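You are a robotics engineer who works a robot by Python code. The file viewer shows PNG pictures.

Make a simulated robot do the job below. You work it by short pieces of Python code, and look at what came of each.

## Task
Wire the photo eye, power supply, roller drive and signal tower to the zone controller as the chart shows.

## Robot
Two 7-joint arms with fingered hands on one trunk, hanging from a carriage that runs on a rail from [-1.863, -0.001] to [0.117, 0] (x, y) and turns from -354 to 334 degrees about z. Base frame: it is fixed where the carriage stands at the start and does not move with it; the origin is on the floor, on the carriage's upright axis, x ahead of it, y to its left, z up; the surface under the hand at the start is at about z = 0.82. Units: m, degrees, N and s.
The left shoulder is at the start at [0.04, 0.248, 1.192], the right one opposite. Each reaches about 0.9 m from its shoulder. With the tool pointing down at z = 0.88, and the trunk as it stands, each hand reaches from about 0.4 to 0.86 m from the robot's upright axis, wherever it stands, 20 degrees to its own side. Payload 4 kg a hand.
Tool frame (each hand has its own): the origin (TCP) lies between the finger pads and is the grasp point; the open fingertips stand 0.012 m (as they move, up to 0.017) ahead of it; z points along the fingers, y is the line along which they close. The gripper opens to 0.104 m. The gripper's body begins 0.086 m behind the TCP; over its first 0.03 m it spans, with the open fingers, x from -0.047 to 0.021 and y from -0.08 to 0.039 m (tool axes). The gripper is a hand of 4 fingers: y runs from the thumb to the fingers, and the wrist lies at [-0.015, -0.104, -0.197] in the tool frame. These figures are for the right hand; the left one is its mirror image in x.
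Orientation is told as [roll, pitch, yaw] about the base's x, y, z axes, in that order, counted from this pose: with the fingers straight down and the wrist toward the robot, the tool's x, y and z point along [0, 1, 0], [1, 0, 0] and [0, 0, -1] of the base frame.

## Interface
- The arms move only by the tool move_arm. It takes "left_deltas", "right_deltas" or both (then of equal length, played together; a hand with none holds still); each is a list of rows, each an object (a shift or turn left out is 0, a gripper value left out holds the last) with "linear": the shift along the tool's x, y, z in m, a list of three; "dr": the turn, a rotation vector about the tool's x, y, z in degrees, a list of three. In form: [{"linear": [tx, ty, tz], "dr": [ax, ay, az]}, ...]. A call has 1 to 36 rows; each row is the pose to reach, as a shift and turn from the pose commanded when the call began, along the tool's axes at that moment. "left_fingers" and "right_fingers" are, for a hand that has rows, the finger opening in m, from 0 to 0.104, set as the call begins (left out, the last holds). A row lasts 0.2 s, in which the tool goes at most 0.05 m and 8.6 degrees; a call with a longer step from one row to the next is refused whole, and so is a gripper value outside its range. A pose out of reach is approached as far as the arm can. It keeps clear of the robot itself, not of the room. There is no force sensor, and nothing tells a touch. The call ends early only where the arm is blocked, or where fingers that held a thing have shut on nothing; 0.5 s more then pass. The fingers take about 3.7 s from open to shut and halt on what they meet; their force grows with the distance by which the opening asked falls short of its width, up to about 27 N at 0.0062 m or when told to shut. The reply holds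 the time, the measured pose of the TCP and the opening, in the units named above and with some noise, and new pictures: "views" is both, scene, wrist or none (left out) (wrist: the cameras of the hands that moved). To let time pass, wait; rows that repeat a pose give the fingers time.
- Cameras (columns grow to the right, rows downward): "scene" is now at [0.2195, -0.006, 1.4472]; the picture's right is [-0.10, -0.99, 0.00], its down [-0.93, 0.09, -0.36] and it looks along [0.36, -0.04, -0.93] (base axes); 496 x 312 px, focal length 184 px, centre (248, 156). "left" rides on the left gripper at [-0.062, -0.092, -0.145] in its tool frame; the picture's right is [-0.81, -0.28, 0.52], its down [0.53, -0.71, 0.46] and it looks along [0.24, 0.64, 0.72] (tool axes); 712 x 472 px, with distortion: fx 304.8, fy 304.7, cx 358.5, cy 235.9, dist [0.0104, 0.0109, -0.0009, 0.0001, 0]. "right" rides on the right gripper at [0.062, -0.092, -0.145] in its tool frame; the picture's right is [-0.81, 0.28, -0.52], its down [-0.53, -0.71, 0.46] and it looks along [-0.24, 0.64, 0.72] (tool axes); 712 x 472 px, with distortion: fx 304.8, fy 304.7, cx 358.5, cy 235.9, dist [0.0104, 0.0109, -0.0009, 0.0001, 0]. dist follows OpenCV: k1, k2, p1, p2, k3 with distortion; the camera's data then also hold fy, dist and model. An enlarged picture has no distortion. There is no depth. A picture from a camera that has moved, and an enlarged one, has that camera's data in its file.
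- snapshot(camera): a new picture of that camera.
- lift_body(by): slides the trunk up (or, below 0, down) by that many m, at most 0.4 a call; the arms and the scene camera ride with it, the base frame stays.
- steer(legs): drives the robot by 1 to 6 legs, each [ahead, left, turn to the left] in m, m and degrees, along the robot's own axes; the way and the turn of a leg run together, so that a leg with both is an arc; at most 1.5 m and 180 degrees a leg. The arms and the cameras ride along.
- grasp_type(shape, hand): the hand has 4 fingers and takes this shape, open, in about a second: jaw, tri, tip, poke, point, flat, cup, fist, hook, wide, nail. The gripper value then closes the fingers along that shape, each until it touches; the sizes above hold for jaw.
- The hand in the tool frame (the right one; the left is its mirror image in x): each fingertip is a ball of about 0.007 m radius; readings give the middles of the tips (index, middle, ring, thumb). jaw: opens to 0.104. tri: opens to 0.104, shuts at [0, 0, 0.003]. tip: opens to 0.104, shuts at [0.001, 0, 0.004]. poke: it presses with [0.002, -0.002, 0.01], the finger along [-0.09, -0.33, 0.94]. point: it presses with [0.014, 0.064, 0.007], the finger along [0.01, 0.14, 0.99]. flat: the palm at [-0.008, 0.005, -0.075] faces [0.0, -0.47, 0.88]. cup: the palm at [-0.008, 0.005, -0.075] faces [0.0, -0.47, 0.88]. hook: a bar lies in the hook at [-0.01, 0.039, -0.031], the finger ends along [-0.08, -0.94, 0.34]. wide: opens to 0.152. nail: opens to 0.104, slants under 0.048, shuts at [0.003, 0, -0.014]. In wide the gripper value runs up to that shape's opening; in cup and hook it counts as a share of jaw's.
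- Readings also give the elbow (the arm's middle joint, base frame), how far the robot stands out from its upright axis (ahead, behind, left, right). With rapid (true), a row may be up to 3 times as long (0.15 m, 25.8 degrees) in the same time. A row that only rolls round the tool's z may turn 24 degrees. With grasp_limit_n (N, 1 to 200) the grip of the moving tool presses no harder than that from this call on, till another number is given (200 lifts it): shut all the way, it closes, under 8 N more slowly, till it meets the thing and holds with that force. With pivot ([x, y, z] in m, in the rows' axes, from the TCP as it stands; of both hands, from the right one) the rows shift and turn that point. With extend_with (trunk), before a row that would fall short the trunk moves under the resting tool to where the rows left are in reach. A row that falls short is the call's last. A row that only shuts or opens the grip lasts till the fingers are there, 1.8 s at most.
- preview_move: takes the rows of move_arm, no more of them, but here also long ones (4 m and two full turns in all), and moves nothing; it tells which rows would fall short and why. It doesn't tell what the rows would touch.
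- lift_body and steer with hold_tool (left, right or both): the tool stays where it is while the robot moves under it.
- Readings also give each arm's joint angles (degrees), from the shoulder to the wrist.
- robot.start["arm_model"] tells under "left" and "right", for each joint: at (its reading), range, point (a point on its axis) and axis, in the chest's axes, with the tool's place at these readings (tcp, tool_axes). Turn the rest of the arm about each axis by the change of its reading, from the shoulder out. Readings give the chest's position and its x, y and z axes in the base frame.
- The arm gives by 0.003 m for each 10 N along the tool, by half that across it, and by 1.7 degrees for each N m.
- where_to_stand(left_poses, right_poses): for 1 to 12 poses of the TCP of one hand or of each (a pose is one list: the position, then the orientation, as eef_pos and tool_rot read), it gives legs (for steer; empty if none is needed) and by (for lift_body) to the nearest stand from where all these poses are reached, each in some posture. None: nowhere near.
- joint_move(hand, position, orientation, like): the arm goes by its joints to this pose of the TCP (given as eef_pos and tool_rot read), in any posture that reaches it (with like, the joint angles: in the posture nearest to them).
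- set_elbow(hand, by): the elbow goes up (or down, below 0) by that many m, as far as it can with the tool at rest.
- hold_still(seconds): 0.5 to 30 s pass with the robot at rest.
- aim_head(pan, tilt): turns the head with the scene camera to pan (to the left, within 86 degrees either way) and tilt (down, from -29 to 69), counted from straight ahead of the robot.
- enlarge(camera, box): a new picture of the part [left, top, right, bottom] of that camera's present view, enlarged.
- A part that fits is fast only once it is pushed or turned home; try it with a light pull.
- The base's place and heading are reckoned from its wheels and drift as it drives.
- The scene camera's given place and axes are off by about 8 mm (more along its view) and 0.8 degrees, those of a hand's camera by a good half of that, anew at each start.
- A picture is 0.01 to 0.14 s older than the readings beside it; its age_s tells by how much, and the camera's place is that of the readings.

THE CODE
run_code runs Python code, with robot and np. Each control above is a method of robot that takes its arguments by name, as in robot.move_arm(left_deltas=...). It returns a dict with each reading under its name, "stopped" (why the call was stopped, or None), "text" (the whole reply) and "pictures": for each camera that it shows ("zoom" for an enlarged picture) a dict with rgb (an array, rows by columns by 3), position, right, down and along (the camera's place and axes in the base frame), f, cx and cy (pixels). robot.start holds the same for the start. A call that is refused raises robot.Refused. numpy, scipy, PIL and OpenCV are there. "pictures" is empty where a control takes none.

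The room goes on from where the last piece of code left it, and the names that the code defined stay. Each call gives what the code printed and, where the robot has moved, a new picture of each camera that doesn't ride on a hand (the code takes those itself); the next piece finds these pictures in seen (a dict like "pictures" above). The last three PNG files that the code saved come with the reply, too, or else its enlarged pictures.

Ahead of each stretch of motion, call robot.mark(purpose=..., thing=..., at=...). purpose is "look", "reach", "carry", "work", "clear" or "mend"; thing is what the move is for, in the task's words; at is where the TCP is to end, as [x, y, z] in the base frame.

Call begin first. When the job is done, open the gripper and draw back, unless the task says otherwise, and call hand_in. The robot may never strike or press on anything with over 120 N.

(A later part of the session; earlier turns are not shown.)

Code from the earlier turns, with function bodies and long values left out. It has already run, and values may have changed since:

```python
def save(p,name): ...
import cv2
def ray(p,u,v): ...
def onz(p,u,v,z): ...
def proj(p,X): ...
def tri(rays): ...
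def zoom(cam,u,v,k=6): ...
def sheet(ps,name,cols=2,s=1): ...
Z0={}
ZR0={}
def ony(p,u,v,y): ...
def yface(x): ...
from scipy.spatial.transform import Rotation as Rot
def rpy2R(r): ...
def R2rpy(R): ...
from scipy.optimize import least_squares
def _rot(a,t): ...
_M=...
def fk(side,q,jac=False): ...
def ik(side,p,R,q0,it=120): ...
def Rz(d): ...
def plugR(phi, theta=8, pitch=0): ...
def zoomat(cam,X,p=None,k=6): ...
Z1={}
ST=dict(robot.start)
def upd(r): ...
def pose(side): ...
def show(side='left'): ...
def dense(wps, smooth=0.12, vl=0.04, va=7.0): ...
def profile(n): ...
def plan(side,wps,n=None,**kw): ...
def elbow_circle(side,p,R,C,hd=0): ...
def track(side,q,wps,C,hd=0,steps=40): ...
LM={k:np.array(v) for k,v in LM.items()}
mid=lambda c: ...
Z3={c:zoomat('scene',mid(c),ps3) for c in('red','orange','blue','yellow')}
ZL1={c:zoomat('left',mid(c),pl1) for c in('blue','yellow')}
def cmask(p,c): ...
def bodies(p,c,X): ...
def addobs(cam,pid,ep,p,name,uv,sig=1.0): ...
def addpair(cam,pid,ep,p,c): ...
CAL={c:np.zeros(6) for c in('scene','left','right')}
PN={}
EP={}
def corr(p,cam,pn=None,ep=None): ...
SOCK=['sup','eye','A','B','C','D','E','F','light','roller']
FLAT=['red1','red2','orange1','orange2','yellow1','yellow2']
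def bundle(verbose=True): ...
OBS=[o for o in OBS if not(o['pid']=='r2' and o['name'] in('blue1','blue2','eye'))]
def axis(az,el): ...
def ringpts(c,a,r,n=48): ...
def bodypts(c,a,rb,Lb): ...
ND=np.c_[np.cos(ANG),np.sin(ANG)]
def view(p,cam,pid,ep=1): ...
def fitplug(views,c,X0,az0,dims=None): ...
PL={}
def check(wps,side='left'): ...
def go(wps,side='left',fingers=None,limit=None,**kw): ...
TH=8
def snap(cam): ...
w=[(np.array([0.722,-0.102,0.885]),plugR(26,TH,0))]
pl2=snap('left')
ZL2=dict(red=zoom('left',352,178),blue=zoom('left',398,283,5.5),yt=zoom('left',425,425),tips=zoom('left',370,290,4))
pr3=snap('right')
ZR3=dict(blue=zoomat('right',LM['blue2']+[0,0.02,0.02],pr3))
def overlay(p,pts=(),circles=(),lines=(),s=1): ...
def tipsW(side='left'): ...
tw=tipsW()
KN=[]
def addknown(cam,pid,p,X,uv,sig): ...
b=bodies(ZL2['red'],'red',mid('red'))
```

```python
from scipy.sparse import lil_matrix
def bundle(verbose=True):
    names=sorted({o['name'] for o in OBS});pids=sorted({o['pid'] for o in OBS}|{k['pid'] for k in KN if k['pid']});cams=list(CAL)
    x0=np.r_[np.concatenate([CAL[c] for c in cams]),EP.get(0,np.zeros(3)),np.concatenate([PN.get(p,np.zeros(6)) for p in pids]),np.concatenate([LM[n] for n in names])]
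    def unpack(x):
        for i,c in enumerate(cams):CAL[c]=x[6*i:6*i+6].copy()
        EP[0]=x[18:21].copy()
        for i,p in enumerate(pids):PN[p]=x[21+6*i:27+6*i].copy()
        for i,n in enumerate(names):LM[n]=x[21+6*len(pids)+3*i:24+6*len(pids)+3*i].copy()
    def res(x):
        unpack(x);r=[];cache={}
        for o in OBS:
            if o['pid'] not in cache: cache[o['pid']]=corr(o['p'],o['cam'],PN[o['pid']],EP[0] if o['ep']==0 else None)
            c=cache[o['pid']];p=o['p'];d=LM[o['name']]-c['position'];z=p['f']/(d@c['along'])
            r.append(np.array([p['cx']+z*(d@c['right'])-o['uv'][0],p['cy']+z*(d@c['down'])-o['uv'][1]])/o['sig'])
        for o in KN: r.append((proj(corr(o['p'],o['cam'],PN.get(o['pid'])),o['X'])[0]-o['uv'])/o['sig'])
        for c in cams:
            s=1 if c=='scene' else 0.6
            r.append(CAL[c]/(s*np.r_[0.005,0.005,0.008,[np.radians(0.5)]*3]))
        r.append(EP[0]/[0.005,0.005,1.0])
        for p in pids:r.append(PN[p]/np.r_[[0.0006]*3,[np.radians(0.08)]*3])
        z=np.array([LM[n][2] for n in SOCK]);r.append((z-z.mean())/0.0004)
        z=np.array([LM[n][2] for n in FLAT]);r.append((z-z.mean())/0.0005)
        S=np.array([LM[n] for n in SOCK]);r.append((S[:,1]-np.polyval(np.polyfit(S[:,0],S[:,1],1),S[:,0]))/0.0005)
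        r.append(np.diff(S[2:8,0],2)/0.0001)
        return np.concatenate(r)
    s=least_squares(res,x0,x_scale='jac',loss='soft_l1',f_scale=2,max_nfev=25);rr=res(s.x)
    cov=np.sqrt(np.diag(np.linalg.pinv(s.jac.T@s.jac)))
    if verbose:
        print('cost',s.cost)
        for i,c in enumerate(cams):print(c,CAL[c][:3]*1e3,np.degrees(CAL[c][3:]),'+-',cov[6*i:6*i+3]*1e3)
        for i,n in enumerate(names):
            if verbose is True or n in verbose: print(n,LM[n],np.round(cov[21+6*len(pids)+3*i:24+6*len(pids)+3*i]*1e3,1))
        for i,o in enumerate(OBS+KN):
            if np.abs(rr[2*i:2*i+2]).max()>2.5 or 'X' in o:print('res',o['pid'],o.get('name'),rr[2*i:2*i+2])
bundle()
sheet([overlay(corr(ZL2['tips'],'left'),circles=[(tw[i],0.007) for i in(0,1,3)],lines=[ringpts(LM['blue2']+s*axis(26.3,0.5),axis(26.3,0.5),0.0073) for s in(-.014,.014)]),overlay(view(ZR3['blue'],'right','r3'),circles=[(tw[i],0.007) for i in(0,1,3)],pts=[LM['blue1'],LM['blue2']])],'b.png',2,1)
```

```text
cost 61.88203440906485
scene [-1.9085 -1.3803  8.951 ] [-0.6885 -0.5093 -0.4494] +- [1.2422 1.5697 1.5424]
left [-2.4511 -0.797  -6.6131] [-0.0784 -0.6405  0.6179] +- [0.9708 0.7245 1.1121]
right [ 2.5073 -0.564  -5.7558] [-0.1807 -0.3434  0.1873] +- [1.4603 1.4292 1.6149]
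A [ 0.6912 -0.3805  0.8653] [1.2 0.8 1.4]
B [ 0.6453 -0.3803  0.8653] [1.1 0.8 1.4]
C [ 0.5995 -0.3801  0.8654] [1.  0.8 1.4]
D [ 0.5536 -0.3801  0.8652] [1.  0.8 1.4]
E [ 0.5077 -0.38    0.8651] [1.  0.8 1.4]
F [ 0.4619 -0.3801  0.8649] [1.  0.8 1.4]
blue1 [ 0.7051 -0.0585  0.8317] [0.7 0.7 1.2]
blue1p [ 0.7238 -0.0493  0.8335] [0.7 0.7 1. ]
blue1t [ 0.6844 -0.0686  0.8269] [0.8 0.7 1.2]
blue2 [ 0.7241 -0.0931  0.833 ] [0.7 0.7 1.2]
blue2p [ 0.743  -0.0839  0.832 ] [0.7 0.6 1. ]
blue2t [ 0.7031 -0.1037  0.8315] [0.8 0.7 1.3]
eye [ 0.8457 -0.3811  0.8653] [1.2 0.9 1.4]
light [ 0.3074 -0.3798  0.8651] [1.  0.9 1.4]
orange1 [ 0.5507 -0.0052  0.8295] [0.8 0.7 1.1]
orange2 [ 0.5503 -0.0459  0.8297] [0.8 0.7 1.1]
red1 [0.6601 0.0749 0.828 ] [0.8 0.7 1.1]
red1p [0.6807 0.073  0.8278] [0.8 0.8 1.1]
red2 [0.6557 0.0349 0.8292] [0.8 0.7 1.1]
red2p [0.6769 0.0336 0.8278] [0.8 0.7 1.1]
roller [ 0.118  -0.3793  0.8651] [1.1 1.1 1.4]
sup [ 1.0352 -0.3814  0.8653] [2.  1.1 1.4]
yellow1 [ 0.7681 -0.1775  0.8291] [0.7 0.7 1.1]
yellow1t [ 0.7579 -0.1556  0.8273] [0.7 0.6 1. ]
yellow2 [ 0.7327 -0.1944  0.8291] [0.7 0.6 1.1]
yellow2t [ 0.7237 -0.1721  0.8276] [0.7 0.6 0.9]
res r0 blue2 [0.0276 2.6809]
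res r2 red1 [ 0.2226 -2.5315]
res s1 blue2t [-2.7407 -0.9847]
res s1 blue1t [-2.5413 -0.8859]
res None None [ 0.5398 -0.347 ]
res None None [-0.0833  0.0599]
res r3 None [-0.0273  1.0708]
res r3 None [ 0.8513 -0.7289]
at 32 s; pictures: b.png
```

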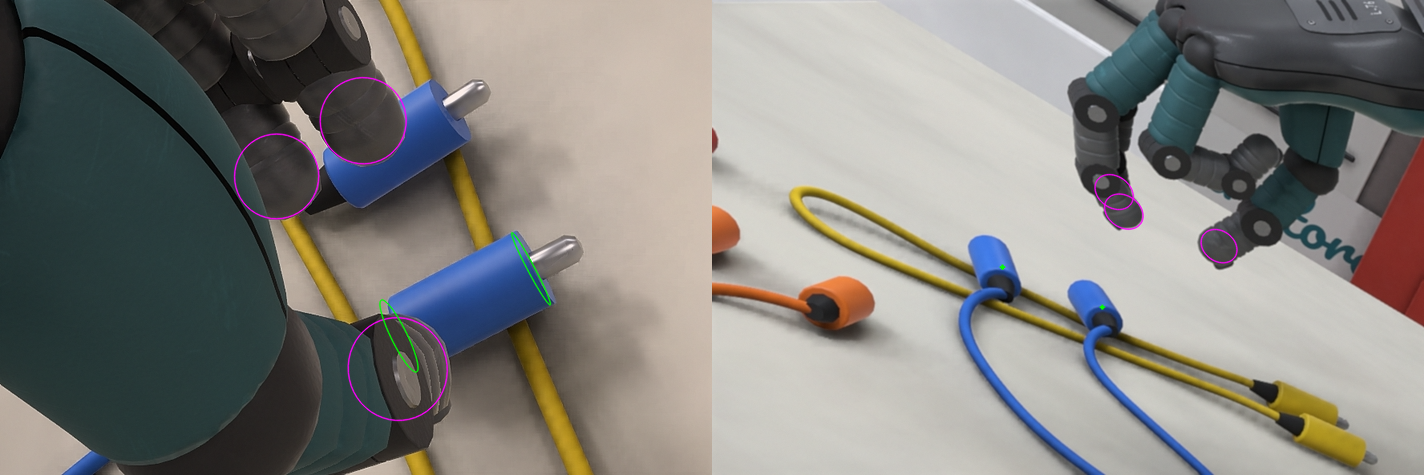

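```python
GC=np.array([0,-0.0005,0.0033])
def grasp_pose(c,az,el=0,back=0.0045):
    R=plugR(az,TH+el,0);return np.array(c)-axis(az,el)*back-R@GC,R
def grip(v,side='left',n=1):
    r=upd(robot.move_arm(**{side+'_deltas':[dict(linear=[0,0,0])]*n,side+'_fingers':v}));show(side);print(ST[side+'_fingertips']);return r
g,Rg=grasp_pose([0.7243,-0.0932,0.832],26.4)
w=[(g+[0,0,0.025],Rg),(g,Rg)];check(w);print(g)
robot.mark(purpose='reach',thing='blue lead plug',at=g.round(4).tolist())
r=go(w,vl=0.015)
pl3=snap('left');za=zoom('left',385,290,4);zb=zoomat('right',LM['blue2'],pr3)
sheet([za,zb],'a.png')
```

```text
pred q [  -2.    8.   59.   74.  -21. -106.  147.] margins [ 63.  30.  88.  61. 142.   1.  25.] elbow min [ 0.43 -0.04  1.12] max [ 0.43 -0.04  1.12]
[ 0.7196 -0.095   0.8353]
t 33.4 left [0.7185, -0.0943, 0.8366] [-8.0, -0.1, 116.6] gap 0.0264 q [-2.0, 8.0, 58.3, 73.8, -20.5, -106.9, 147.4] elbow [0.4306, -0.0394, 1.1248] chest [0.1115, -0.0008, 1.4413]
at 33 s; pictures: scene, a.png
```

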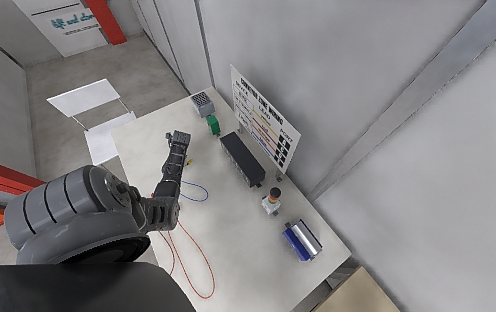

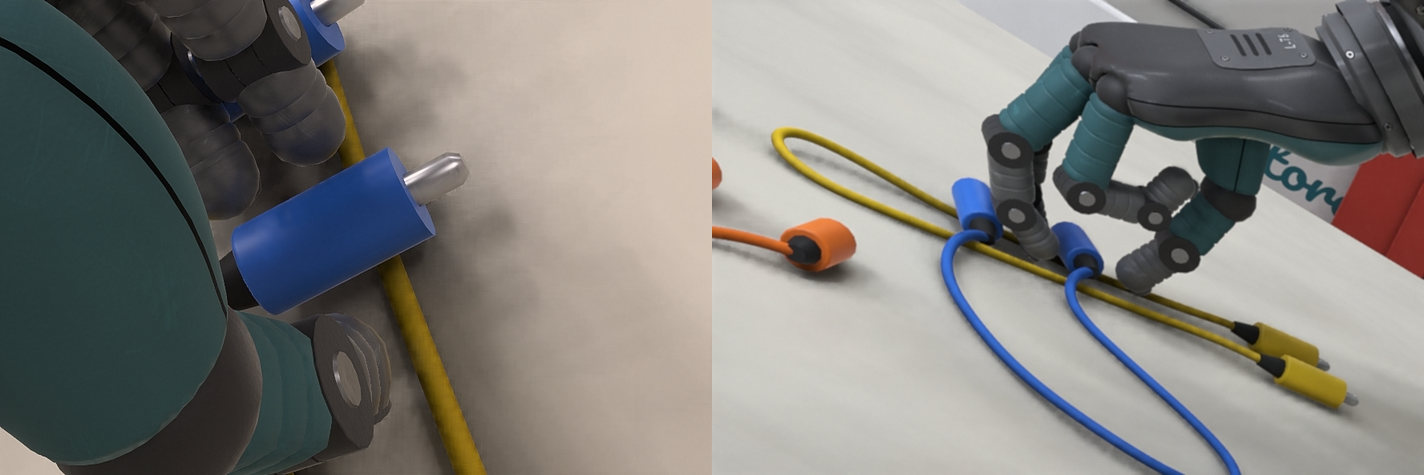

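```python
addobs('left','l3',1,za,'blue2p',(452,169),1.5)
b=bodies(za,'blue',LM['blue2']);addobs('left','l3',1,za,'blue2',min(b,key=lambda x:np.linalg.norm(x[0]-[333,230]))[0],1.5)
bundle(['blue2','blue2p','yellow1'])
x,e=fitplug([view(za,'left','l3'),view(ZL1['blue'],'left','l1'),view(Z0['blue'],'scene','s0',0)],'blue',LM['blue2'],26);print(x*[1,1,1,1,1,1e3,1e3],e)
for n in('yellow1','yellow2'):
    x_,e=fitplug([view(ZL1['yellow'],'left','l1'),view(Z0['yellow'],'scene','s0',0),view(ZR0['yellow'],'right','r0',0)],'yellow',LM[n],-64);print(x_*[1,1,1,1,1,1e3,1e3],e)
p0,Rr=pose('left');print('in tool',Rr.T@(x[:3]-p0),Rr.T@axis(x[3],x[4]),PN['l3'])
```

```text
cost 64.079010347609
scene [-2.0457 -1.6601  8.778 ] [-0.7047 -0.5096 -0.4499] +- [1.2377 1.5499 1.5347]
left [-2.3428 -0.6655 -6.5807] [-0.0649 -0.6709  0.6348] +- [0.9584 0.7109 1.0833]
right [ 2.5822 -0.711  -5.797 ] [-0.1787 -0.3526  0.1898] +- [1.4613 1.4132 1.6117]
blue2 [ 0.7241 -0.093   0.8329] [0.6 0.6 1. ]
blue2p [ 0.7429 -0.0836  0.8323] [0.6 0.6 0.9]
yellow1 [ 0.7681 -0.1773  0.8293] [0.7 0.6 1.1]
res r0 blue2 [0.2506 3.4725]
res r2 red1 [ 0.2397 -2.5635]
res s1 blue2t [-2.6765 -1.0042]
res None None [ 0.5434 -0.4744]
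res None None [-0.0761 -0.0553]
res r3 None [0.0768 1.2243]
res r3 None [ 0.9497 -0.5869]
[ 0.7242 -0.0931  0.8327 26.6253  0.554   7.2989 27.6439] 0.7746638851681539
[  0.7682  -0.177    0.8289 -62.2888  -0.4209   7.3122  27.9722] 0.7626331921485558
[  0.7327  -0.1941   0.8291 -65.5959  -1.0711   7.3113  28.0905] 0.7569552118593864
in tool [-0.005  -0.0015  0.0047] [-0.9916  0.0005  0.1296] [ 0.      0.0004  0.     -0.0003  0.0001  0.0002]
at 33 s; pictures: none, as the robot has not moved
```

```python
grip(0.0)
za=zoom('left',385,290,4);zb=zoomat('right',LM['blue2'],pr3)
sheet([za,zb],'a.png')
```

```text
t 35.0 left [0.7183, -0.0941, 0.8363] [-7.9, 0.0, 116.6] gap 0.0082 q [-2.0, 7.9, 58.4, 73.8, -20.4, -106.8, 147.4] elbow [0.4328, -0.0414, 1.123] chest [0.1114, -0.0008, 1.4413]
[[-0.0089, 0.009, 0.0032], [0.0066, 0.0102, 0.0033], [0.0246, -0.0071, -0.0605], [0.0006, -0.0128, 0.0017]]
at 35 s; pictures: scene, a.png
```

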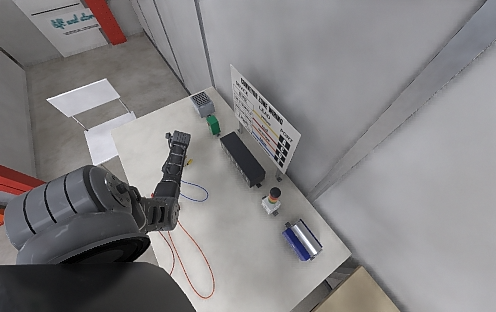

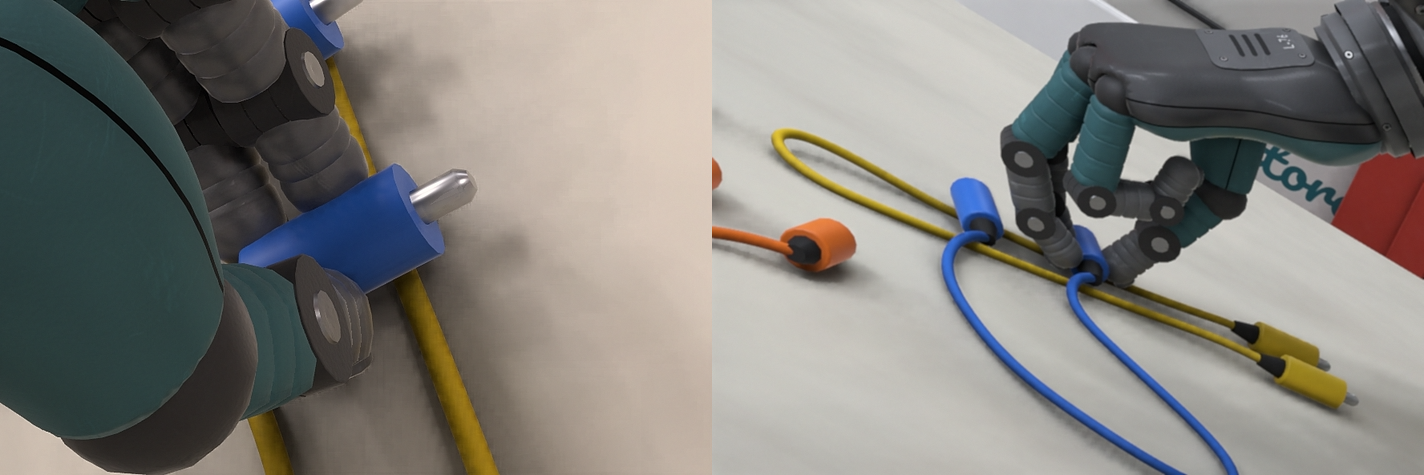

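```python
RB,LB=0.0073,0.028
def intool(p):
    v=corr(p,'left');p0,Rr=pose('left');q=dict(v)
    q.update(position=Rr.T@(v['position']-p0),right=Rr.T@v['right'],down=Rr.T@v['down'],along=Rr.T@v['along']);return q
LCAM={k:intool(za)[k] for k in('position','right','down','along')}
def intool(p): q=dict(p);q.update(LCAM);return q
def plug_lines(c,a): return [ringpts(c+s*a,a,r) for s,r in((-LB/2,RB),(LB/2,RB),(LB/2,0.0025),(LB/2+0.0075,0.0025),(LB/2+0.01,0.0014),(-LB/2-0.01,0.003))]
print(LCAM, 'pin mark from centre',np.linalg.norm(LM['blue2p']-x[:3]))
zz=zoom('left',392,285,6)
c0=np.array([-0.005,-0.0015,0.0047]);a0=np.array([-0.9916,0.0005,0.1296])
sheet([overlay(intool(zz),lines=plug_lines(c0,a0),circles=[(np.array(ST['left_fingertips'][i]),0.007) for i in(0,1,3)],s=2)],'a.png',1)
tw=tipsW();zb2=robot.enlarge(camera='right',box=[119,91,159,117])['pictures']['zoom']
sheet([overlay(view(zb2,'right','r3'),circles=[(tw[i],0.007) for i in(0,1,3)],lines=plug_lines(x[:3],axis(x[3],x[4]))),zb2],'b.png',2)
```

```text
{'position': array([-0.0602, -0.0961, -0.1513]), 'right': array([-0.8012, -0.2772,  0.5303]), 'down': array([ 0.5431, -0.7089,  0.4501]), 'along': array([0.2512, 0.6486, 0.7185])} pin mark from centre 0.021042395787572624
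at 35 s; pictures: a.png, b.png
```

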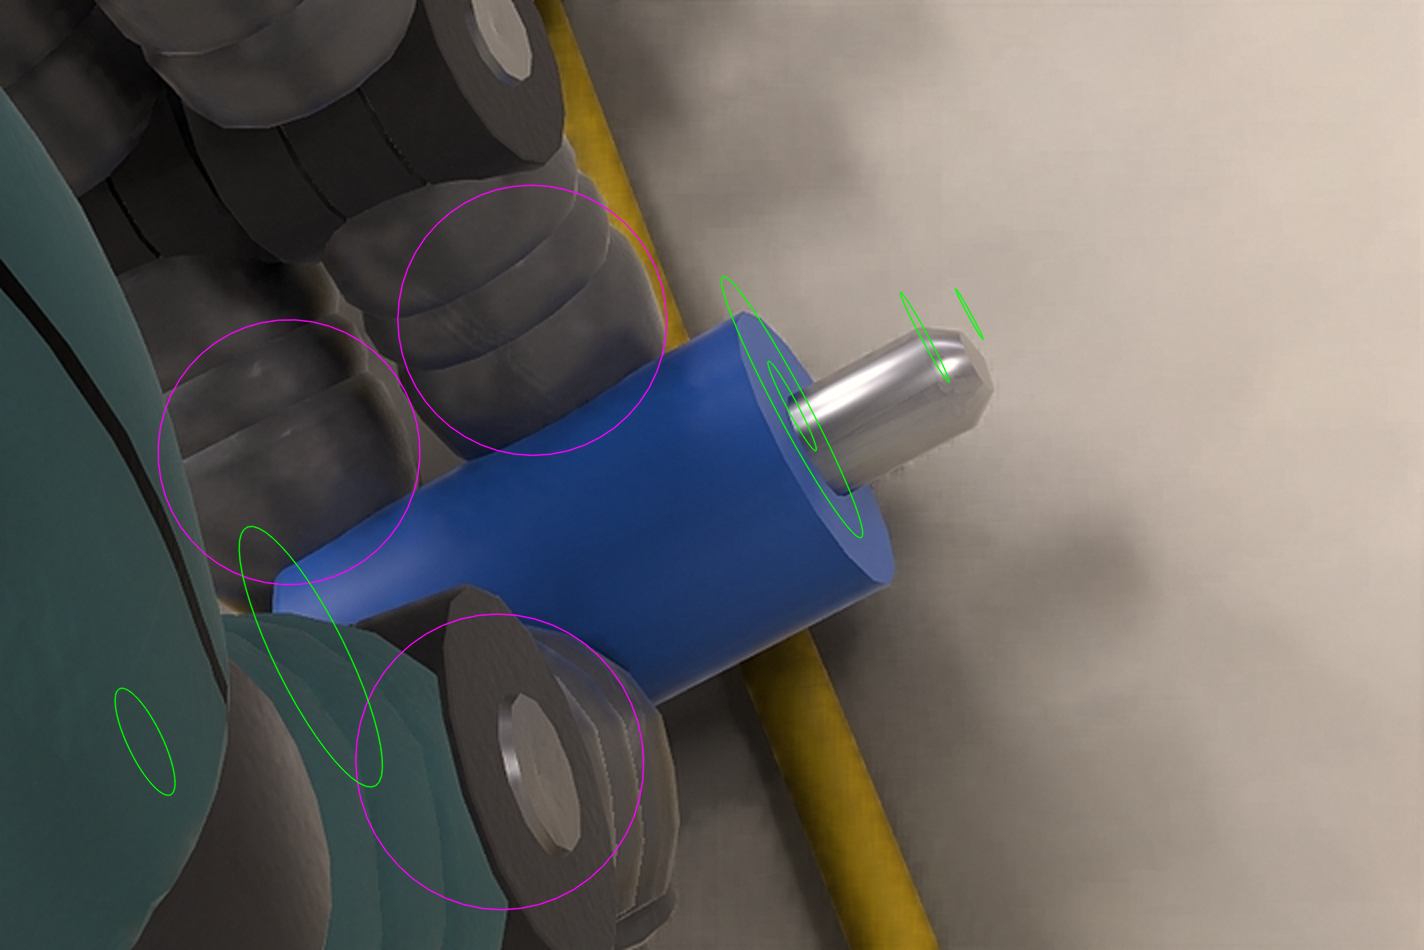

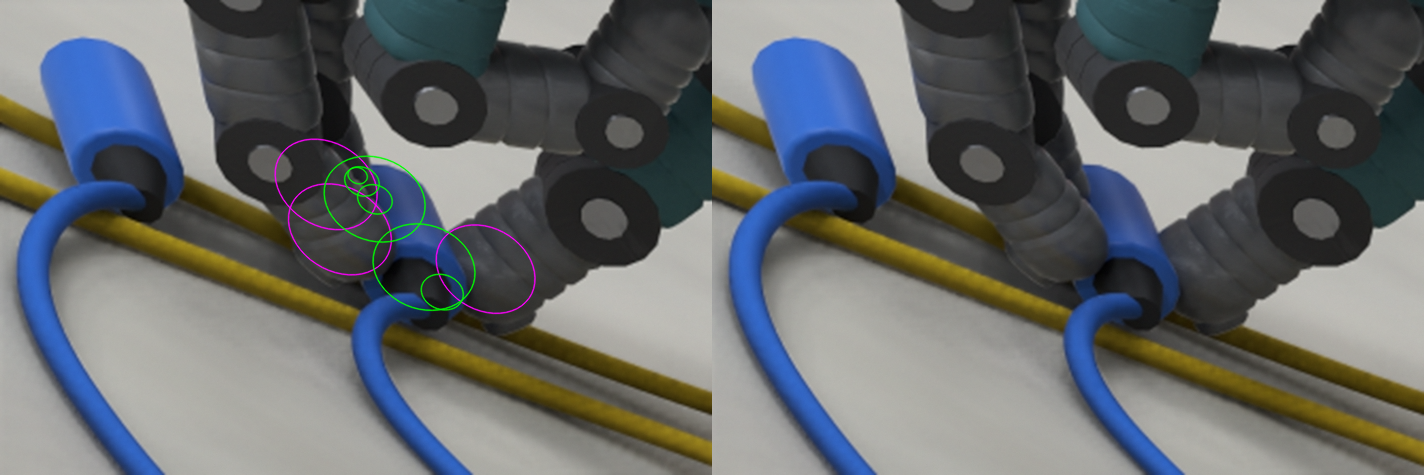

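```python
from scipy.ndimage import map_coordinates,gaussian_filter
RP=0.00265;PINM=0.021;TIP=0.024
def model_edges(v,c,a,rear=False):
    # list of (3D point, 3D tangent, kind)
    o=v['position'];E=[]
    w=(o-c)-a*((o-c)@a);D=np.linalg.norm(w);w=w/D;n=np.cross(a,w)
    for r,ss,kind in((RB,np.linspace(-0.011,0.013,13),'side'),(RP,np.linspace(0.0175,0.0205,5),'pin')):
        cs=r/D;sn=np.sqrt(1-cs*cs)
        for sg in(1,-1):
            for s in ss:E.append((c+s*a+r*(cs*w+sg*sn*n),a,kind))
    for t in np.radians(np.arange(5,360,10)):
        e=np.cos(t)*w+np.sin(t)*n;tg=-np.sin(t)*w+np.cos(t)*n
        if np.cos(t)>0 or abs(np.sin(t))>0.45:E.append((c+a*LB/2+RB*e,tg,'ring'))
        if np.cos(t)>0.3:E.append((c+a*LB/2+RP*e,tg,'base'))
        if rear and np.cos(t)>0.5:E.append((c-a*(LB/2-0.0002)+(RB-0.0005)*e,tg,'rear'))
    return E
def fit_edges(vs,c,a,col,pinuv=None,rear=False,its=(10,6,4,3,2.5)):
    c=np.array(c,float);a=np.array(a,float)/np.linalg.norm(a)
    ims=[gaussian_filter(v['rgb'].astype(float),(0.8,0.8,0)) for v in vs];ms=[cmask(v,col) for v in vs]
    for W in its:
        data=[]
        for v,im,m in zip(vs,ims,ms):
            E=model_edges(v,c,a,rear);P=np.array([e[0] for e in E]);U=proj(v,P);Tn=proj(v,P+1e-4*np.array([e[1] for e in E]))-U
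            Tn/=np.linalg.norm(Tn,axis=1)[:,None];N=np.c_[-Tn[:,1],Tn[:,0]];ts=np.arange(-W-1,W+1.01,0.25)
            S=U[:,None]+N[:,None]*ts[None,:,None]-0.5
            I=np.stack([map_coordinates(im[...,k],[S[...,1],S[...,0]],order=1,mode='nearest') for k in range(3)],-1)
            Mk=map_coordinates(m.astype(float),[S[...,1],S[...,0]],order=0)
            G=np.linalg.norm(I[:,8:]-I[:,:-8],axis=2);j=G.argmax(1);t=ts[4:-4][j]
            ok=(G.max(1)>6)&(j>0)&(j<G.shape[1]-1)&np.array([e[2]=='pin' or Mk[i].mean()>0.1 for i,e in enumerate(E)])
            data.append((v,U+N*t[:,None],N,ok))
        u1=np.cross(a,[0,0.01,1]);u1/=np.linalg.norm(u1);u2=np.cross(a,u1)
        def mk(x): aa=a+x[3]*u1+x[4]*u2;return c+x[:3]*1e-3,aa/np.linalg.norm(aa)
        def res(x):
            cc,aa=mk(x);r=[]
            for v,Q,N,ok in data:
                U=proj(v,np.array([e[0] for e in model_edges(v,cc,aa,rear)]));r.append((((U-Q)*N).sum(1))[ok])
            r.append(x*[.2,.2,.2,5,5]);return np.concatenate(r)
        s=least_squares(res,np.zeros(5),loss='cauchy',f_scale=max(0.7,W/4));c,a=mk(s.x)
    return c,a,float(np.median(np.abs(s.fun))),int(sum(d[3].sum() for d in data))
def seed(v,c,a,pinuv):
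    # shift so that the pin mark lies on its pixel
    o,d=ray(v,*pinuv);X=c+a*PINM;return c+(o+d*((X-o)@d)-X)
vt=intool(zz)
ch,ah,e,n=fit_edges([vt],seed(vt,c0,a0,(470,189)),[-1,-0.03,0.03],'blue');print(ch,ah,e,n,'tip',ch+ah*TIP)
sheet([overlay(vt,lines=plug_lines(ch,ah),s=2)],'a.png',1)
```

```text
[-0.0063 -0.0062  0.0017] [-0.9988 -0.039   0.0312] 0.25484323073035453 65 tip [-0.0303 -0.0072  0.0024]
at 35 s; pictures: a.png
```

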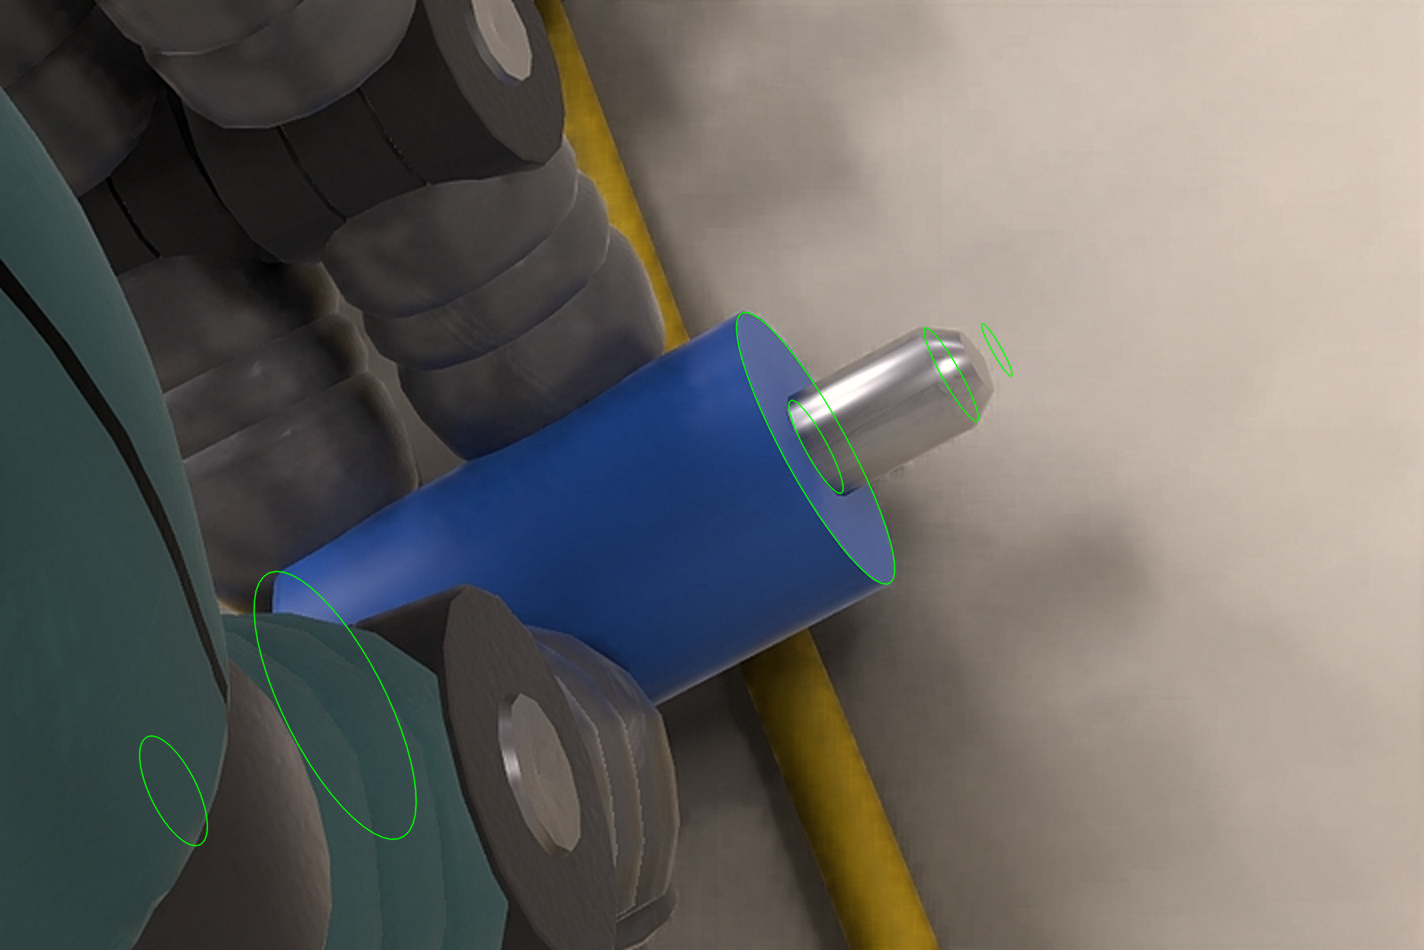

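```python
for nm,v,az,el in [('yellow1',view(ZL1['yellow'],'left','l1'),-62.3,0),('yellow2',view(ZL1['yellow'],'left','l1'),-65.6,0),('blue2',view(ZL2['blue'],'left','l2'),26.5,0.5),('blue1',view(ZL2['blue'],'left','l2'),26,8.5),('red1',view(ZL2['red'],'left','l2'),-5,0),('red2',view(ZL2['red'],'left','l2'),-3.5,0)]:
    c,a,e,n=fit_edges([v],LM[nm],axis(az,el),nm[:-1])
    k=np.linalg.norm(LM[nm]-v['position'])/np.linalg.norm(c-v['position']);print(nm,c,np.degrees([np.arctan2(a[1],a[0]),np.arcsin(a[2])]),e,n,'R',RB*k)
c,a,e,n=fit_edges([view(ZL2['blue'],'left','l2'),view(ZL1['blue'],'left','l1')],LM['blue2'],axis(26.5,.5),'blue');print(c,a,e,n)
```

```text
yellow1 [ 0.7667 -0.1781  0.8342] [-61.8613  -1.4129] 0.25367565462855557 80 R 0.007393359641627025
yellow2 [ 0.7304 -0.1959  0.8403] [-65.5032  -1.2397] 0.22322715524111292 76 R 0.007514687702266648
blue2 [ 0.7255 -0.0944  0.8358] [26.4316  1.0382] 0.23074885798068673 62 R 0.007412212990847403
blue1 [ 0.7075 -0.0613  0.8361] [25.9284  9.0766] 0.15939361964496335 64 R 0.007466111930058013
red1 [0.6633 0.0684 0.8341] [-5.701  -0.3065] 0.23247547639921748 70 R 0.007501151962076125
red2 [0.6593 0.0306 0.8338] [-5.2628 -0.629 ] 0.22607715266066528 70 R 0.0074635211227595
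[ 0.7242 -0.0926  0.8315] [0.8973 0.441  0.0171] 0.2935154135886856 117
at 35 s; pictures: none, as the robot has not moved
```

```python
RB=0.0075;RP=0.0027;TIP=0.0233
def plug_lines(c,a): return [ringpts(c+s*a,a,r) for s,r in((-LB/2,RB),(LB/2,RB),(LB/2,RP),(LB/2+0.0075,RP),(TIP,0.0014),(-LB/2-0.01,0.003))]
ch,ah,e,n=fit_edges([vt],[-0.0048,-0.0037,0.0059],ah,'blue');print(ch,ah,e,n)
def insert_pose(S,ch,ah,stand,pitch=0,dip=0):
    R=plugR(-90,0,pitch);want=axis(-90,-dip);have=R@ah;ax=np.cross(have,want)
    R=Rot.from_rotvec(ax/np.linalg.norm(ax)*np.arcsin(np.linalg.norm(ax))).as_matrix()@R
    return np.array(S)+[0,stand,0]-R@(ch+ah*TIP),R
p0,Rr=pose('left');pi,Ri=insert_pose(LM['E'],ch,ah,0.08,0,2)
w=[(p0+[0,0,0.06],Rr),(pi+[0.03,0.04,0.025],Rz(12)@Ri),(pi,Ri)];check(w);print(pi,R2rpy(Ri))
robot.mark(purpose='carry',thing='blue lead plug to port E',at=(pi-[0,0.089,0]).round(4).tolist())
r=go(w,smooth=0.05,vl=0.03);print(ST['left_fingertips'])
pl4=snap('left');save(pl4,'l.png');zz=zoom('left',392,285,6);zs=zoomat('left',LM['E'],corr(pl4,'left'))
pr4=snap('right');zb=zoomat('right',LM['E']+[0,0.05,0.01],view(pr4,'right','r3'))
sheet([zz,zs,zb],'a.png')
```

```text
[-0.0052 -0.0038  0.0058] [-0.9987 -0.039   0.0319] 0.26297304748887296 63
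pred q [-28.  10.   1. 111. -28. -87.  98.] margins [ 36.  23.  89.  29. 136.   0.  25.] elbow min [ 0.37 -0.04  1.12] max [0.43 0.1  1.15]
[ 0.5113 -0.2712  0.872 ] [ 0.168  -0.0813  2.2344]
STOPPED: stopped in row 11 (left hand): the held thing left the tool; the commanded pose is now the measured one
t 37.5 left [0.6291, -0.1645, 0.8958] [-4.3, -2.2, 64.7] gap 0.0 q [-19.4, -0.5, 31.0, 105.5, -26.1, -106.6, 120.5] elbow [0.3698, 0.047, 1.1295] chest [0.1107, 0.0003, 1.4406]
[[-0.0102, 0.0062, 0.0048], [0.0091, -0.002, 0.0019], [0.025, -0.0069, -0.057], [-0.0014, -0.0005, 0.001]]
at 37 s; pictures: scene, l.png, a.png
```

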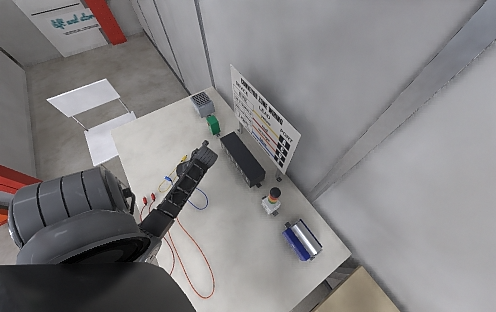

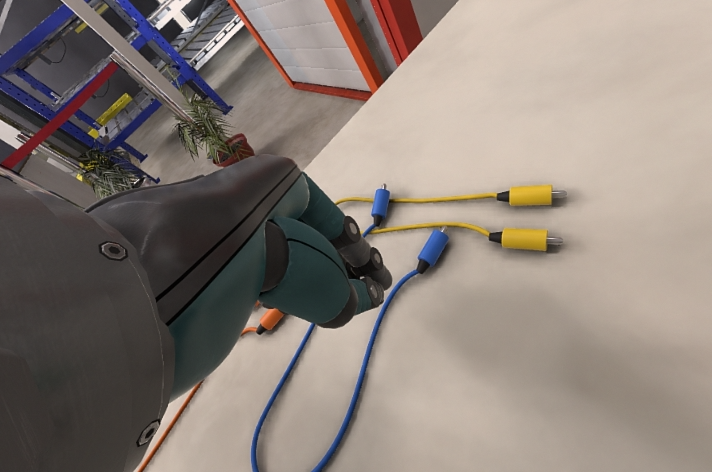

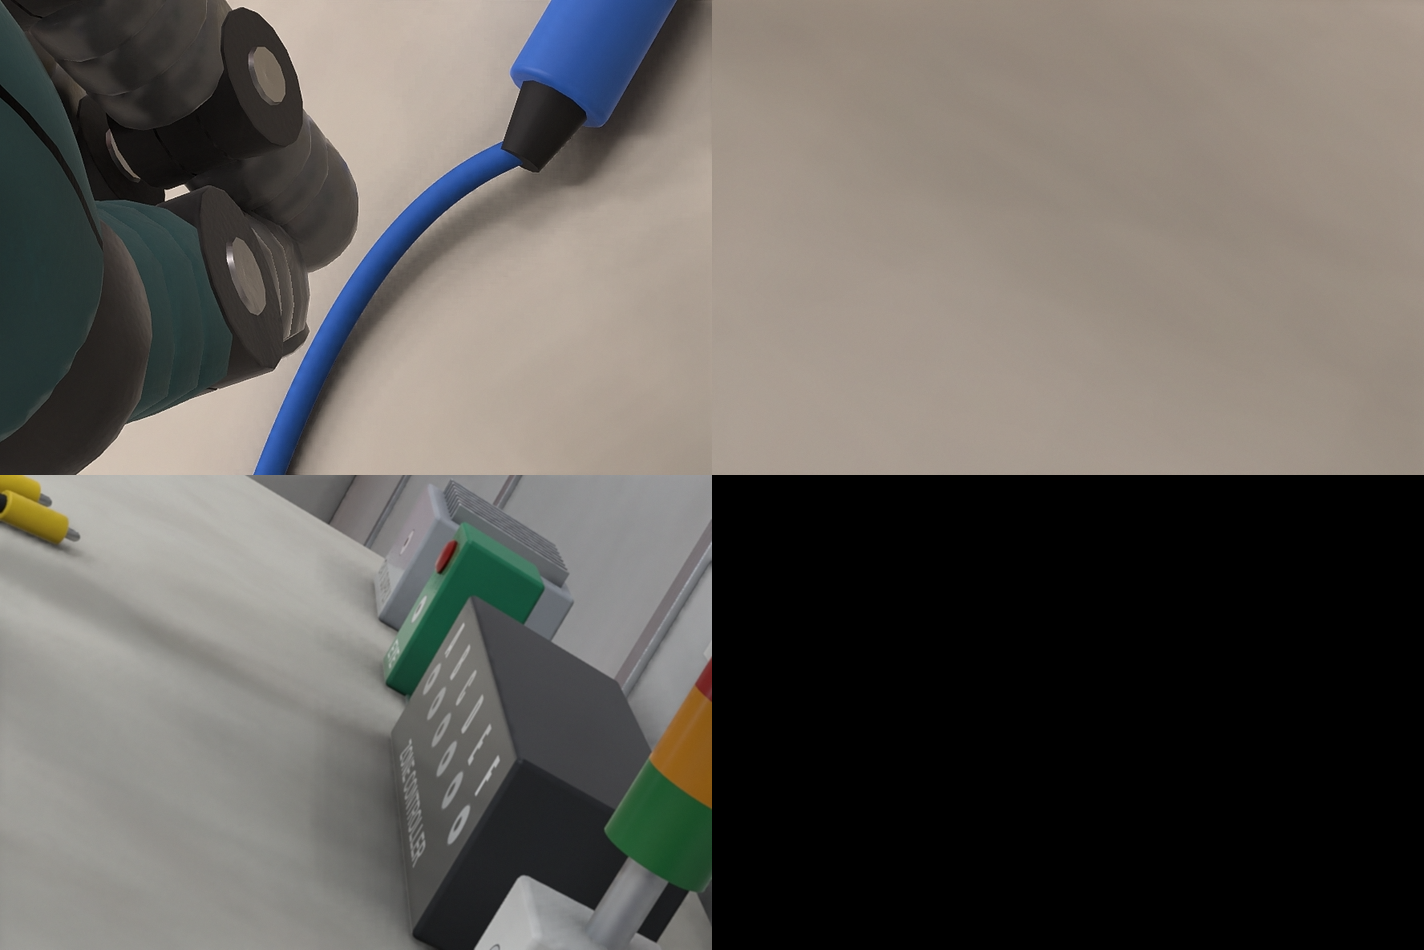

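```python
ZP=0.829
def azel(a): return np.degrees([np.arctan2(a[1],a[0]),np.arcsin(a[2])])
def locate(cam,full,pid,col,uv,az,z=ZP,k=6):
    v=view(zoom(cam,*uv,k),cam,pid);X=onz(view(full,cam,pid),*uv,z)
    b=min(bodies(v,col,X),key=lambda x:np.linalg.norm(x[0]-proj(v,X)[0]));X=onz(v,*b[0],z);s=(b[1]@ND.T).max(0)
    f=least_squares(lambda x:(proj(v,bodypts(np.r_[x[:2],z],axis(x[2],0),RB,LB))@ND.T).max(0)-s,np.r_[X[:2],az],x_scale=[1e-3,1e-3,1],loss='soft_l1')
    return v,np.r_[f.x[:2],z],f.x[2]
vb,c,az=locate('left',pl4,'l4','blue',(433,248),5);print(c,az)
cb,ab,e,n=fit_edges([vb],c,axis(az,0),'blue');print(cb,azel(ab),e,n)
for nm,uv,az in(('yellow1',(531,195),-62),('yellow2',(525,240),-65)):
    v,c,az=locate('left',pl4,'l4','yellow',uv,az);print(nm,c,az,LM[nm])
    b=min(bodies(v,'yellow',c),key=lambda x:np.linalg.norm(x[0]-proj(v,c)[0]))
    raw=dict(v);raw.update({k:pl4[k] for k in('position','right','down','along')});addobs('left','l4',1,raw,nm,b[0],1.5)
v1,c,az=locate('left',pl4,'l4','blue',(381,203),26,0.8315);print('blue1',c,az)
sheet([overlay(vb,lines=plug_lines(cb,ab)),v1],'a.png')
```

```text
[ 0.6937 -0.1389  0.829 ] 10.178099501066471
[ 0.6945 -0.1376  0.8268] [10.4406 -0.6752] 0.12072751533030682 57
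yellow1 [ 0.7701 -0.1765  0.829 ] -63.86200919979708 [ 0.7681 -0.1773  0.8293]
yellow2 [ 0.7343 -0.1935  0.829 ] -66.07916319008011 [ 0.7327 -0.1943  0.8293]
blue1 [ 0.7065 -0.0586  0.8315] 34.51271559085313
at 37 s; pictures: a.png
```

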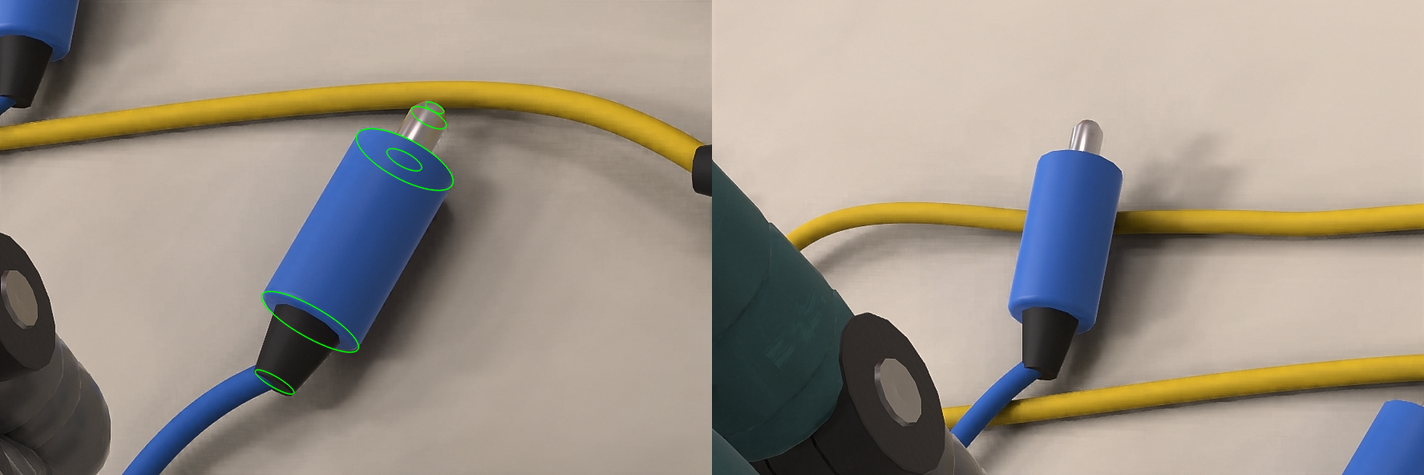

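```python
cb=np.array([0.6933,-0.139,0.829]);azb=10.3
robot.mark(purpose='mend',thing='blue lead plug',at=[0.686,-0.14,0.826])
r=upd(robot.grasp_type(shape='nail',hand='left'));print(ST['left_fingertips'],ST['left_finger_gap'])
Rg=plugR(azb,0,0);g=cb-axis(azb,0)*0.007
w=[(np.r_[g[:2],0.85],Rg)];check(w)
r=go(w,fingers=0.026,n=14);print(ST['left_fingertips'])
pl5=snap('left');pr5=snap('right')
def side(X,k=6,pid='r3'):
    p=snap('right');u,v=proj(view(p,'right',pid),X)[0];return zoom('right',u,v,k)
def upright(p,X,half=0.04,N=600,cam='right',pid='r3'):
    # a virtual level camera looking at X
    v=view(p,cam,pid);al=np.array(X)-v['position'];D=np.linalg.norm(al);al/=D;rt=np.cross(al,[0,0,1]);rt/=np.linalg.norm(rt);dn=np.cross(al,rt)
    f=N/2*D/half;uu,vv=np.meshgrid(np.arange(N)+.5,np.arange(N)+.5)
    P=v['position']+al+((uu-N/2)/f).reshape(-1,1)*rt+((vv-N/2)/f).reshape(-1,1)*dn
    M=(proj(v,P)-0.5).reshape(N,N,2).astype(np.float32)
    return dict(rgb=cv2.remap(np.ascontiguousarray(p['rgb']),M[...,0],M[...,1],cv2.INTER_CUBIC),position=v['position'],right=rt,down=dn,along=al,f=f,cx=N/2,cy=N/2)
za=zoom('left',385,290,4);zb=side(cb+[0,0,0.02]);tw=tipsW()
sheet([overlay(intool(za),circles=[(np.array(ST['left_fingertips'][i]),0.007) for i in(0,3)]),overlay(upright(zb,cb+[0,0,0.03],0.05,712),circles=[(tw[i],0.007) for i in(0,3)],lines=plug_lines(cb,axis(azb,0)))],'a.png')
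```

```text
[[-0.0023, 0.0545, 0.0041], [0.0087, -0.0046, -0.044], [0.025, -0.0069, -0.057], [0.0001, -0.0564, 0.0022]] 0.0939
pred q [  -3.    6.   51.   81.  -19. -110.  135.] margins [ 47.  22.  96.  38. 138.   5.  37.] elbow min [ 0.37 -0.04  1.12] max [0.42 0.05 1.13]
t 41.8 left [0.6871, -0.1409, 0.8494] [-0.3, -0.1, 100.2] gap 0.0259 q [-2.8, 5.2, 51.5, 80.7, -20.5, -110.0, 134.4] elbow [0.4123, -0.04, 1.1185] chest [0.1109, 0.0003, 1.4406]
[[-0.0017, 0.0199, -0.0141], [0.0091, -0.0035, -0.0466], [0.0249, -0.0072, -0.0551], [-0.0021, -0.0206, -0.0148]]
at 42 s; pictures: scene, a.png
```

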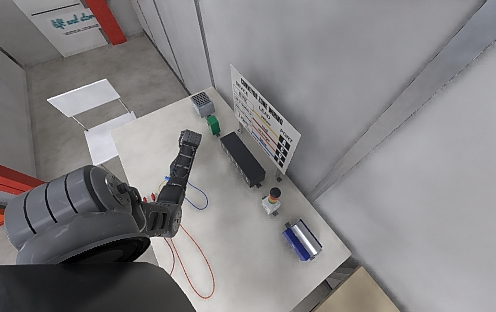

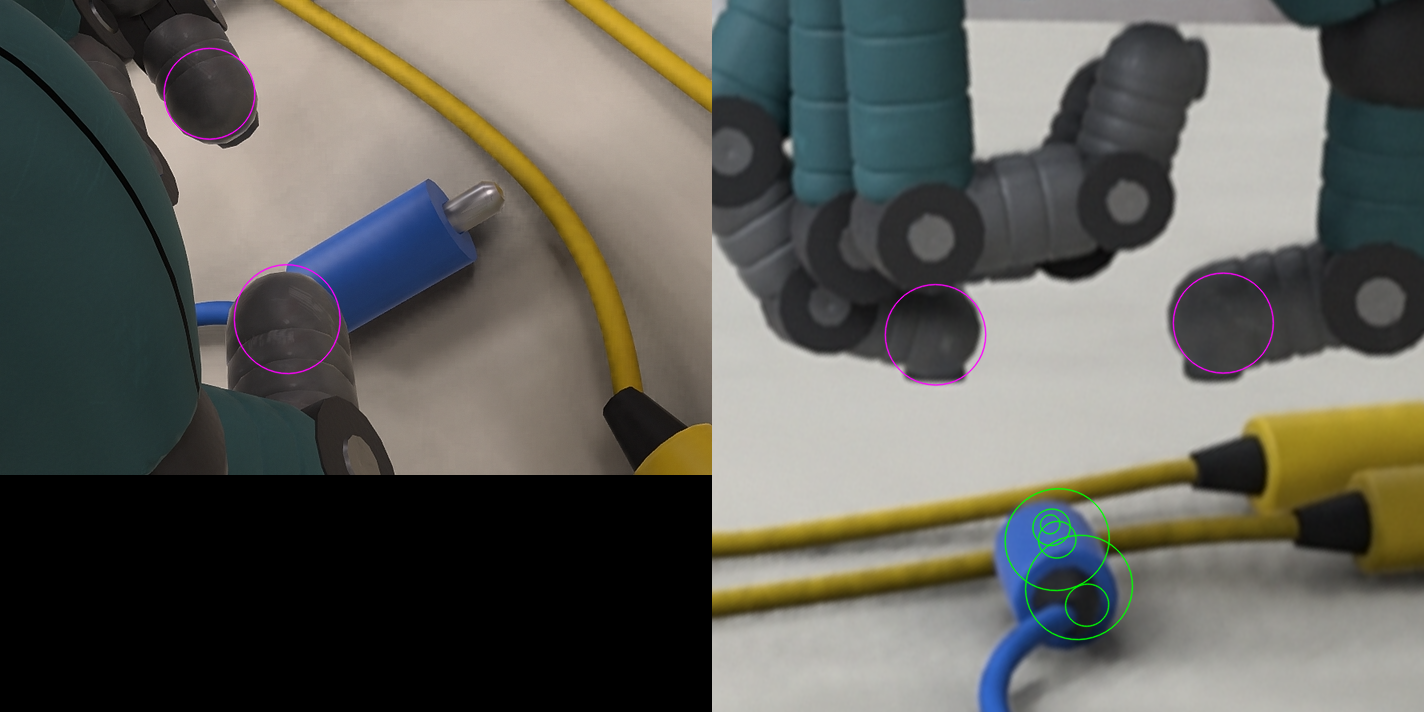

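```python
p0,Rr=pose('left');zz=zoom('left',390,290,6);vt=intool(zz)
ct,at_,e,n=fit_edges([vt],Rr.T@(np.array([0.6945,-0.1376,0.8275])-p0),Rr.T@axis(azb,0),'blue',its=(16,10,6,4,3,2.5));cb=p0+Rr@ct;print(cb,azel(Rr@at_),e,n)
GN=np.array([-0.002,-0.0004,-0.0145])
def nail_pose(c,az,back=0.006,zt=0.827):
    R=plugR(az,0,0);g=np.array(c)-axis(az,0)*back;g[2]=zt;return g-R@GN,R
cam=p0+Rr@LCAM['position'];cb2=cam+(cb-cam)*(0.8278-cam[2])/(cb[2]-cam[2]);print(cb2)
if e<0.5 and n>45 and np.linalg.norm(cb2-[0.694,-0.138,0.828])<0.004:
    g,Rg=nail_pose(cb2,azel(Rr@at_)[0],zt=0.8265);print(g)
    r=go([(g+[0,0,0.02],Rg),(g,Rg)],vl=0.01);print(ST['left_fingertips'])
    za=zoom('left',385,280,4);zb=side(cb+[0,0,0.02]);tw=tipsW()
    sheet([za,overlay(upright(zb,cb+[0,0,0.01],0.05,712),circles=[(tw[i],0.007) for i in(0,3)])],'a.png')
```

```text
[ 0.7055 -0.158   0.8673] [14.9139 -9.8896] 0.10050417111379409 23
[ 0.6886 -0.1381  0.8278]
at 42 s; pictures: 132_zoom.png
```

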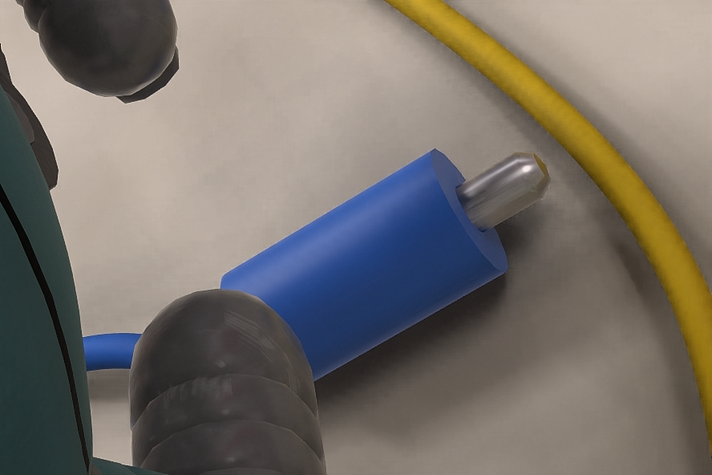

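```python
def autoseed(v,c,a,col):
    c=np.array(c,float);a=np.array(a,float);m=cmask(v,col);d=(c-v['position'])@v['along'];px=v['f']/d*0.001;k=max(3,int(px*5.5))|1
    o=cv2.morphologyEx(m,cv2.MORPH_OPEN,cv2.getStructuringElement(cv2.MORPH_ELLIPSE,(k,k)));n,lab,st,cen=cv2.connectedComponentsWithStats(o)
    i=1+np.argmin(np.linalg.norm(cen[1:]-proj(v,c+0.004*a)[0],axis=1));mm=cv2.dilate((lab==i).astype(np.uint8),np.ones((k//2|1,k//2|1),np.uint8))&m
    ys,xs=np.nonzero(mm);Q=np.c_[xs,ys]+0.5
    for it in range(2):
        t=(proj(v,c+a*0.01)-proj(v,c))[0];t/=np.linalg.norm(t);nn=np.array([-t[1],t[0]]);U=proj(v,ringpts(c+a*LB/2,a,RB))
        Qf=Q[Q@t>(Q@t).max()-6*px]
        sh=t*((Q@t).max()-(U@t).max())+nn*((Qf@nn).max()+(Qf@nn).min()-(U@nn).max()-(U@nn).min())/2
        c=c+(sh[0]*v['right']+sh[1]*v['down'])*d/v['f']
    return c
def fit1(v,c,a,col):
    c1,a1,e,n=fit_edges([v],autoseed(v,c,a,col),a,col,its=(7,5,4))
    return fit_edges([v],c1,a1,col,its=(5,3,2.5))
ct,at_,e,n=fit1(vt,Rr.T@(np.array([0.6945,-0.1376,0.8275])-p0),Rr.T@axis(azb,0),'blue');cb=p0+Rr@ct;print(cb,azel(Rr@at_),e,n)
cb2=cam+(cb-cam)*(0.8278-cam[2])/(cb[2]-cam[2]);print(cb2)
if e<0.5 and n>45 and np.linalg.norm(cb2-[0.694,-0.138,0.828])<0.005:
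    g,Rg=nail_pose(cb2,azel(Rr@at_)[0],zt=0.8265);print(g)
    r=go([(g+[0,0,0.02],Rg),(g,Rg)],vl=0.01);print(ST['left_fingertips'])
    za=zoom('left',385,280,4);zb=side(cb+[0,0,0.02]);tw=tipsW()
    sheet([za,overlay(upright(zb,cb+[0,0,0.01],0.05,712),circles=[(tw[i],0.007) for i in(0,3)])],'a.png')
```

```text
[ 0.692  -0.1392  0.8262] [9.8216 0.0541] 0.1848942356756436 78
[ 0.6927 -0.14    0.8278]
[ 0.6847 -0.141   0.812 ]
t 43.5 left [0.685, -0.1414, 0.8139] [0.1, 0.2, 99.8] gap 0.0259 q [-2.1, 6.2, 50.7, 73.2, -19.1, -104.1, 136.7] elbow [0.4201, -0.0424, 1.1208] chest [0.1107, 0.0003, 1.4411]
[[-0.0017, 0.0199, -0.0141], [0.0091, -0.0035, -0.0466], [0.0249, -0.0072, -0.0551], [-0.0021, -0.0206, -0.0148]]
at 43 s; pictures: scene, a.png
```

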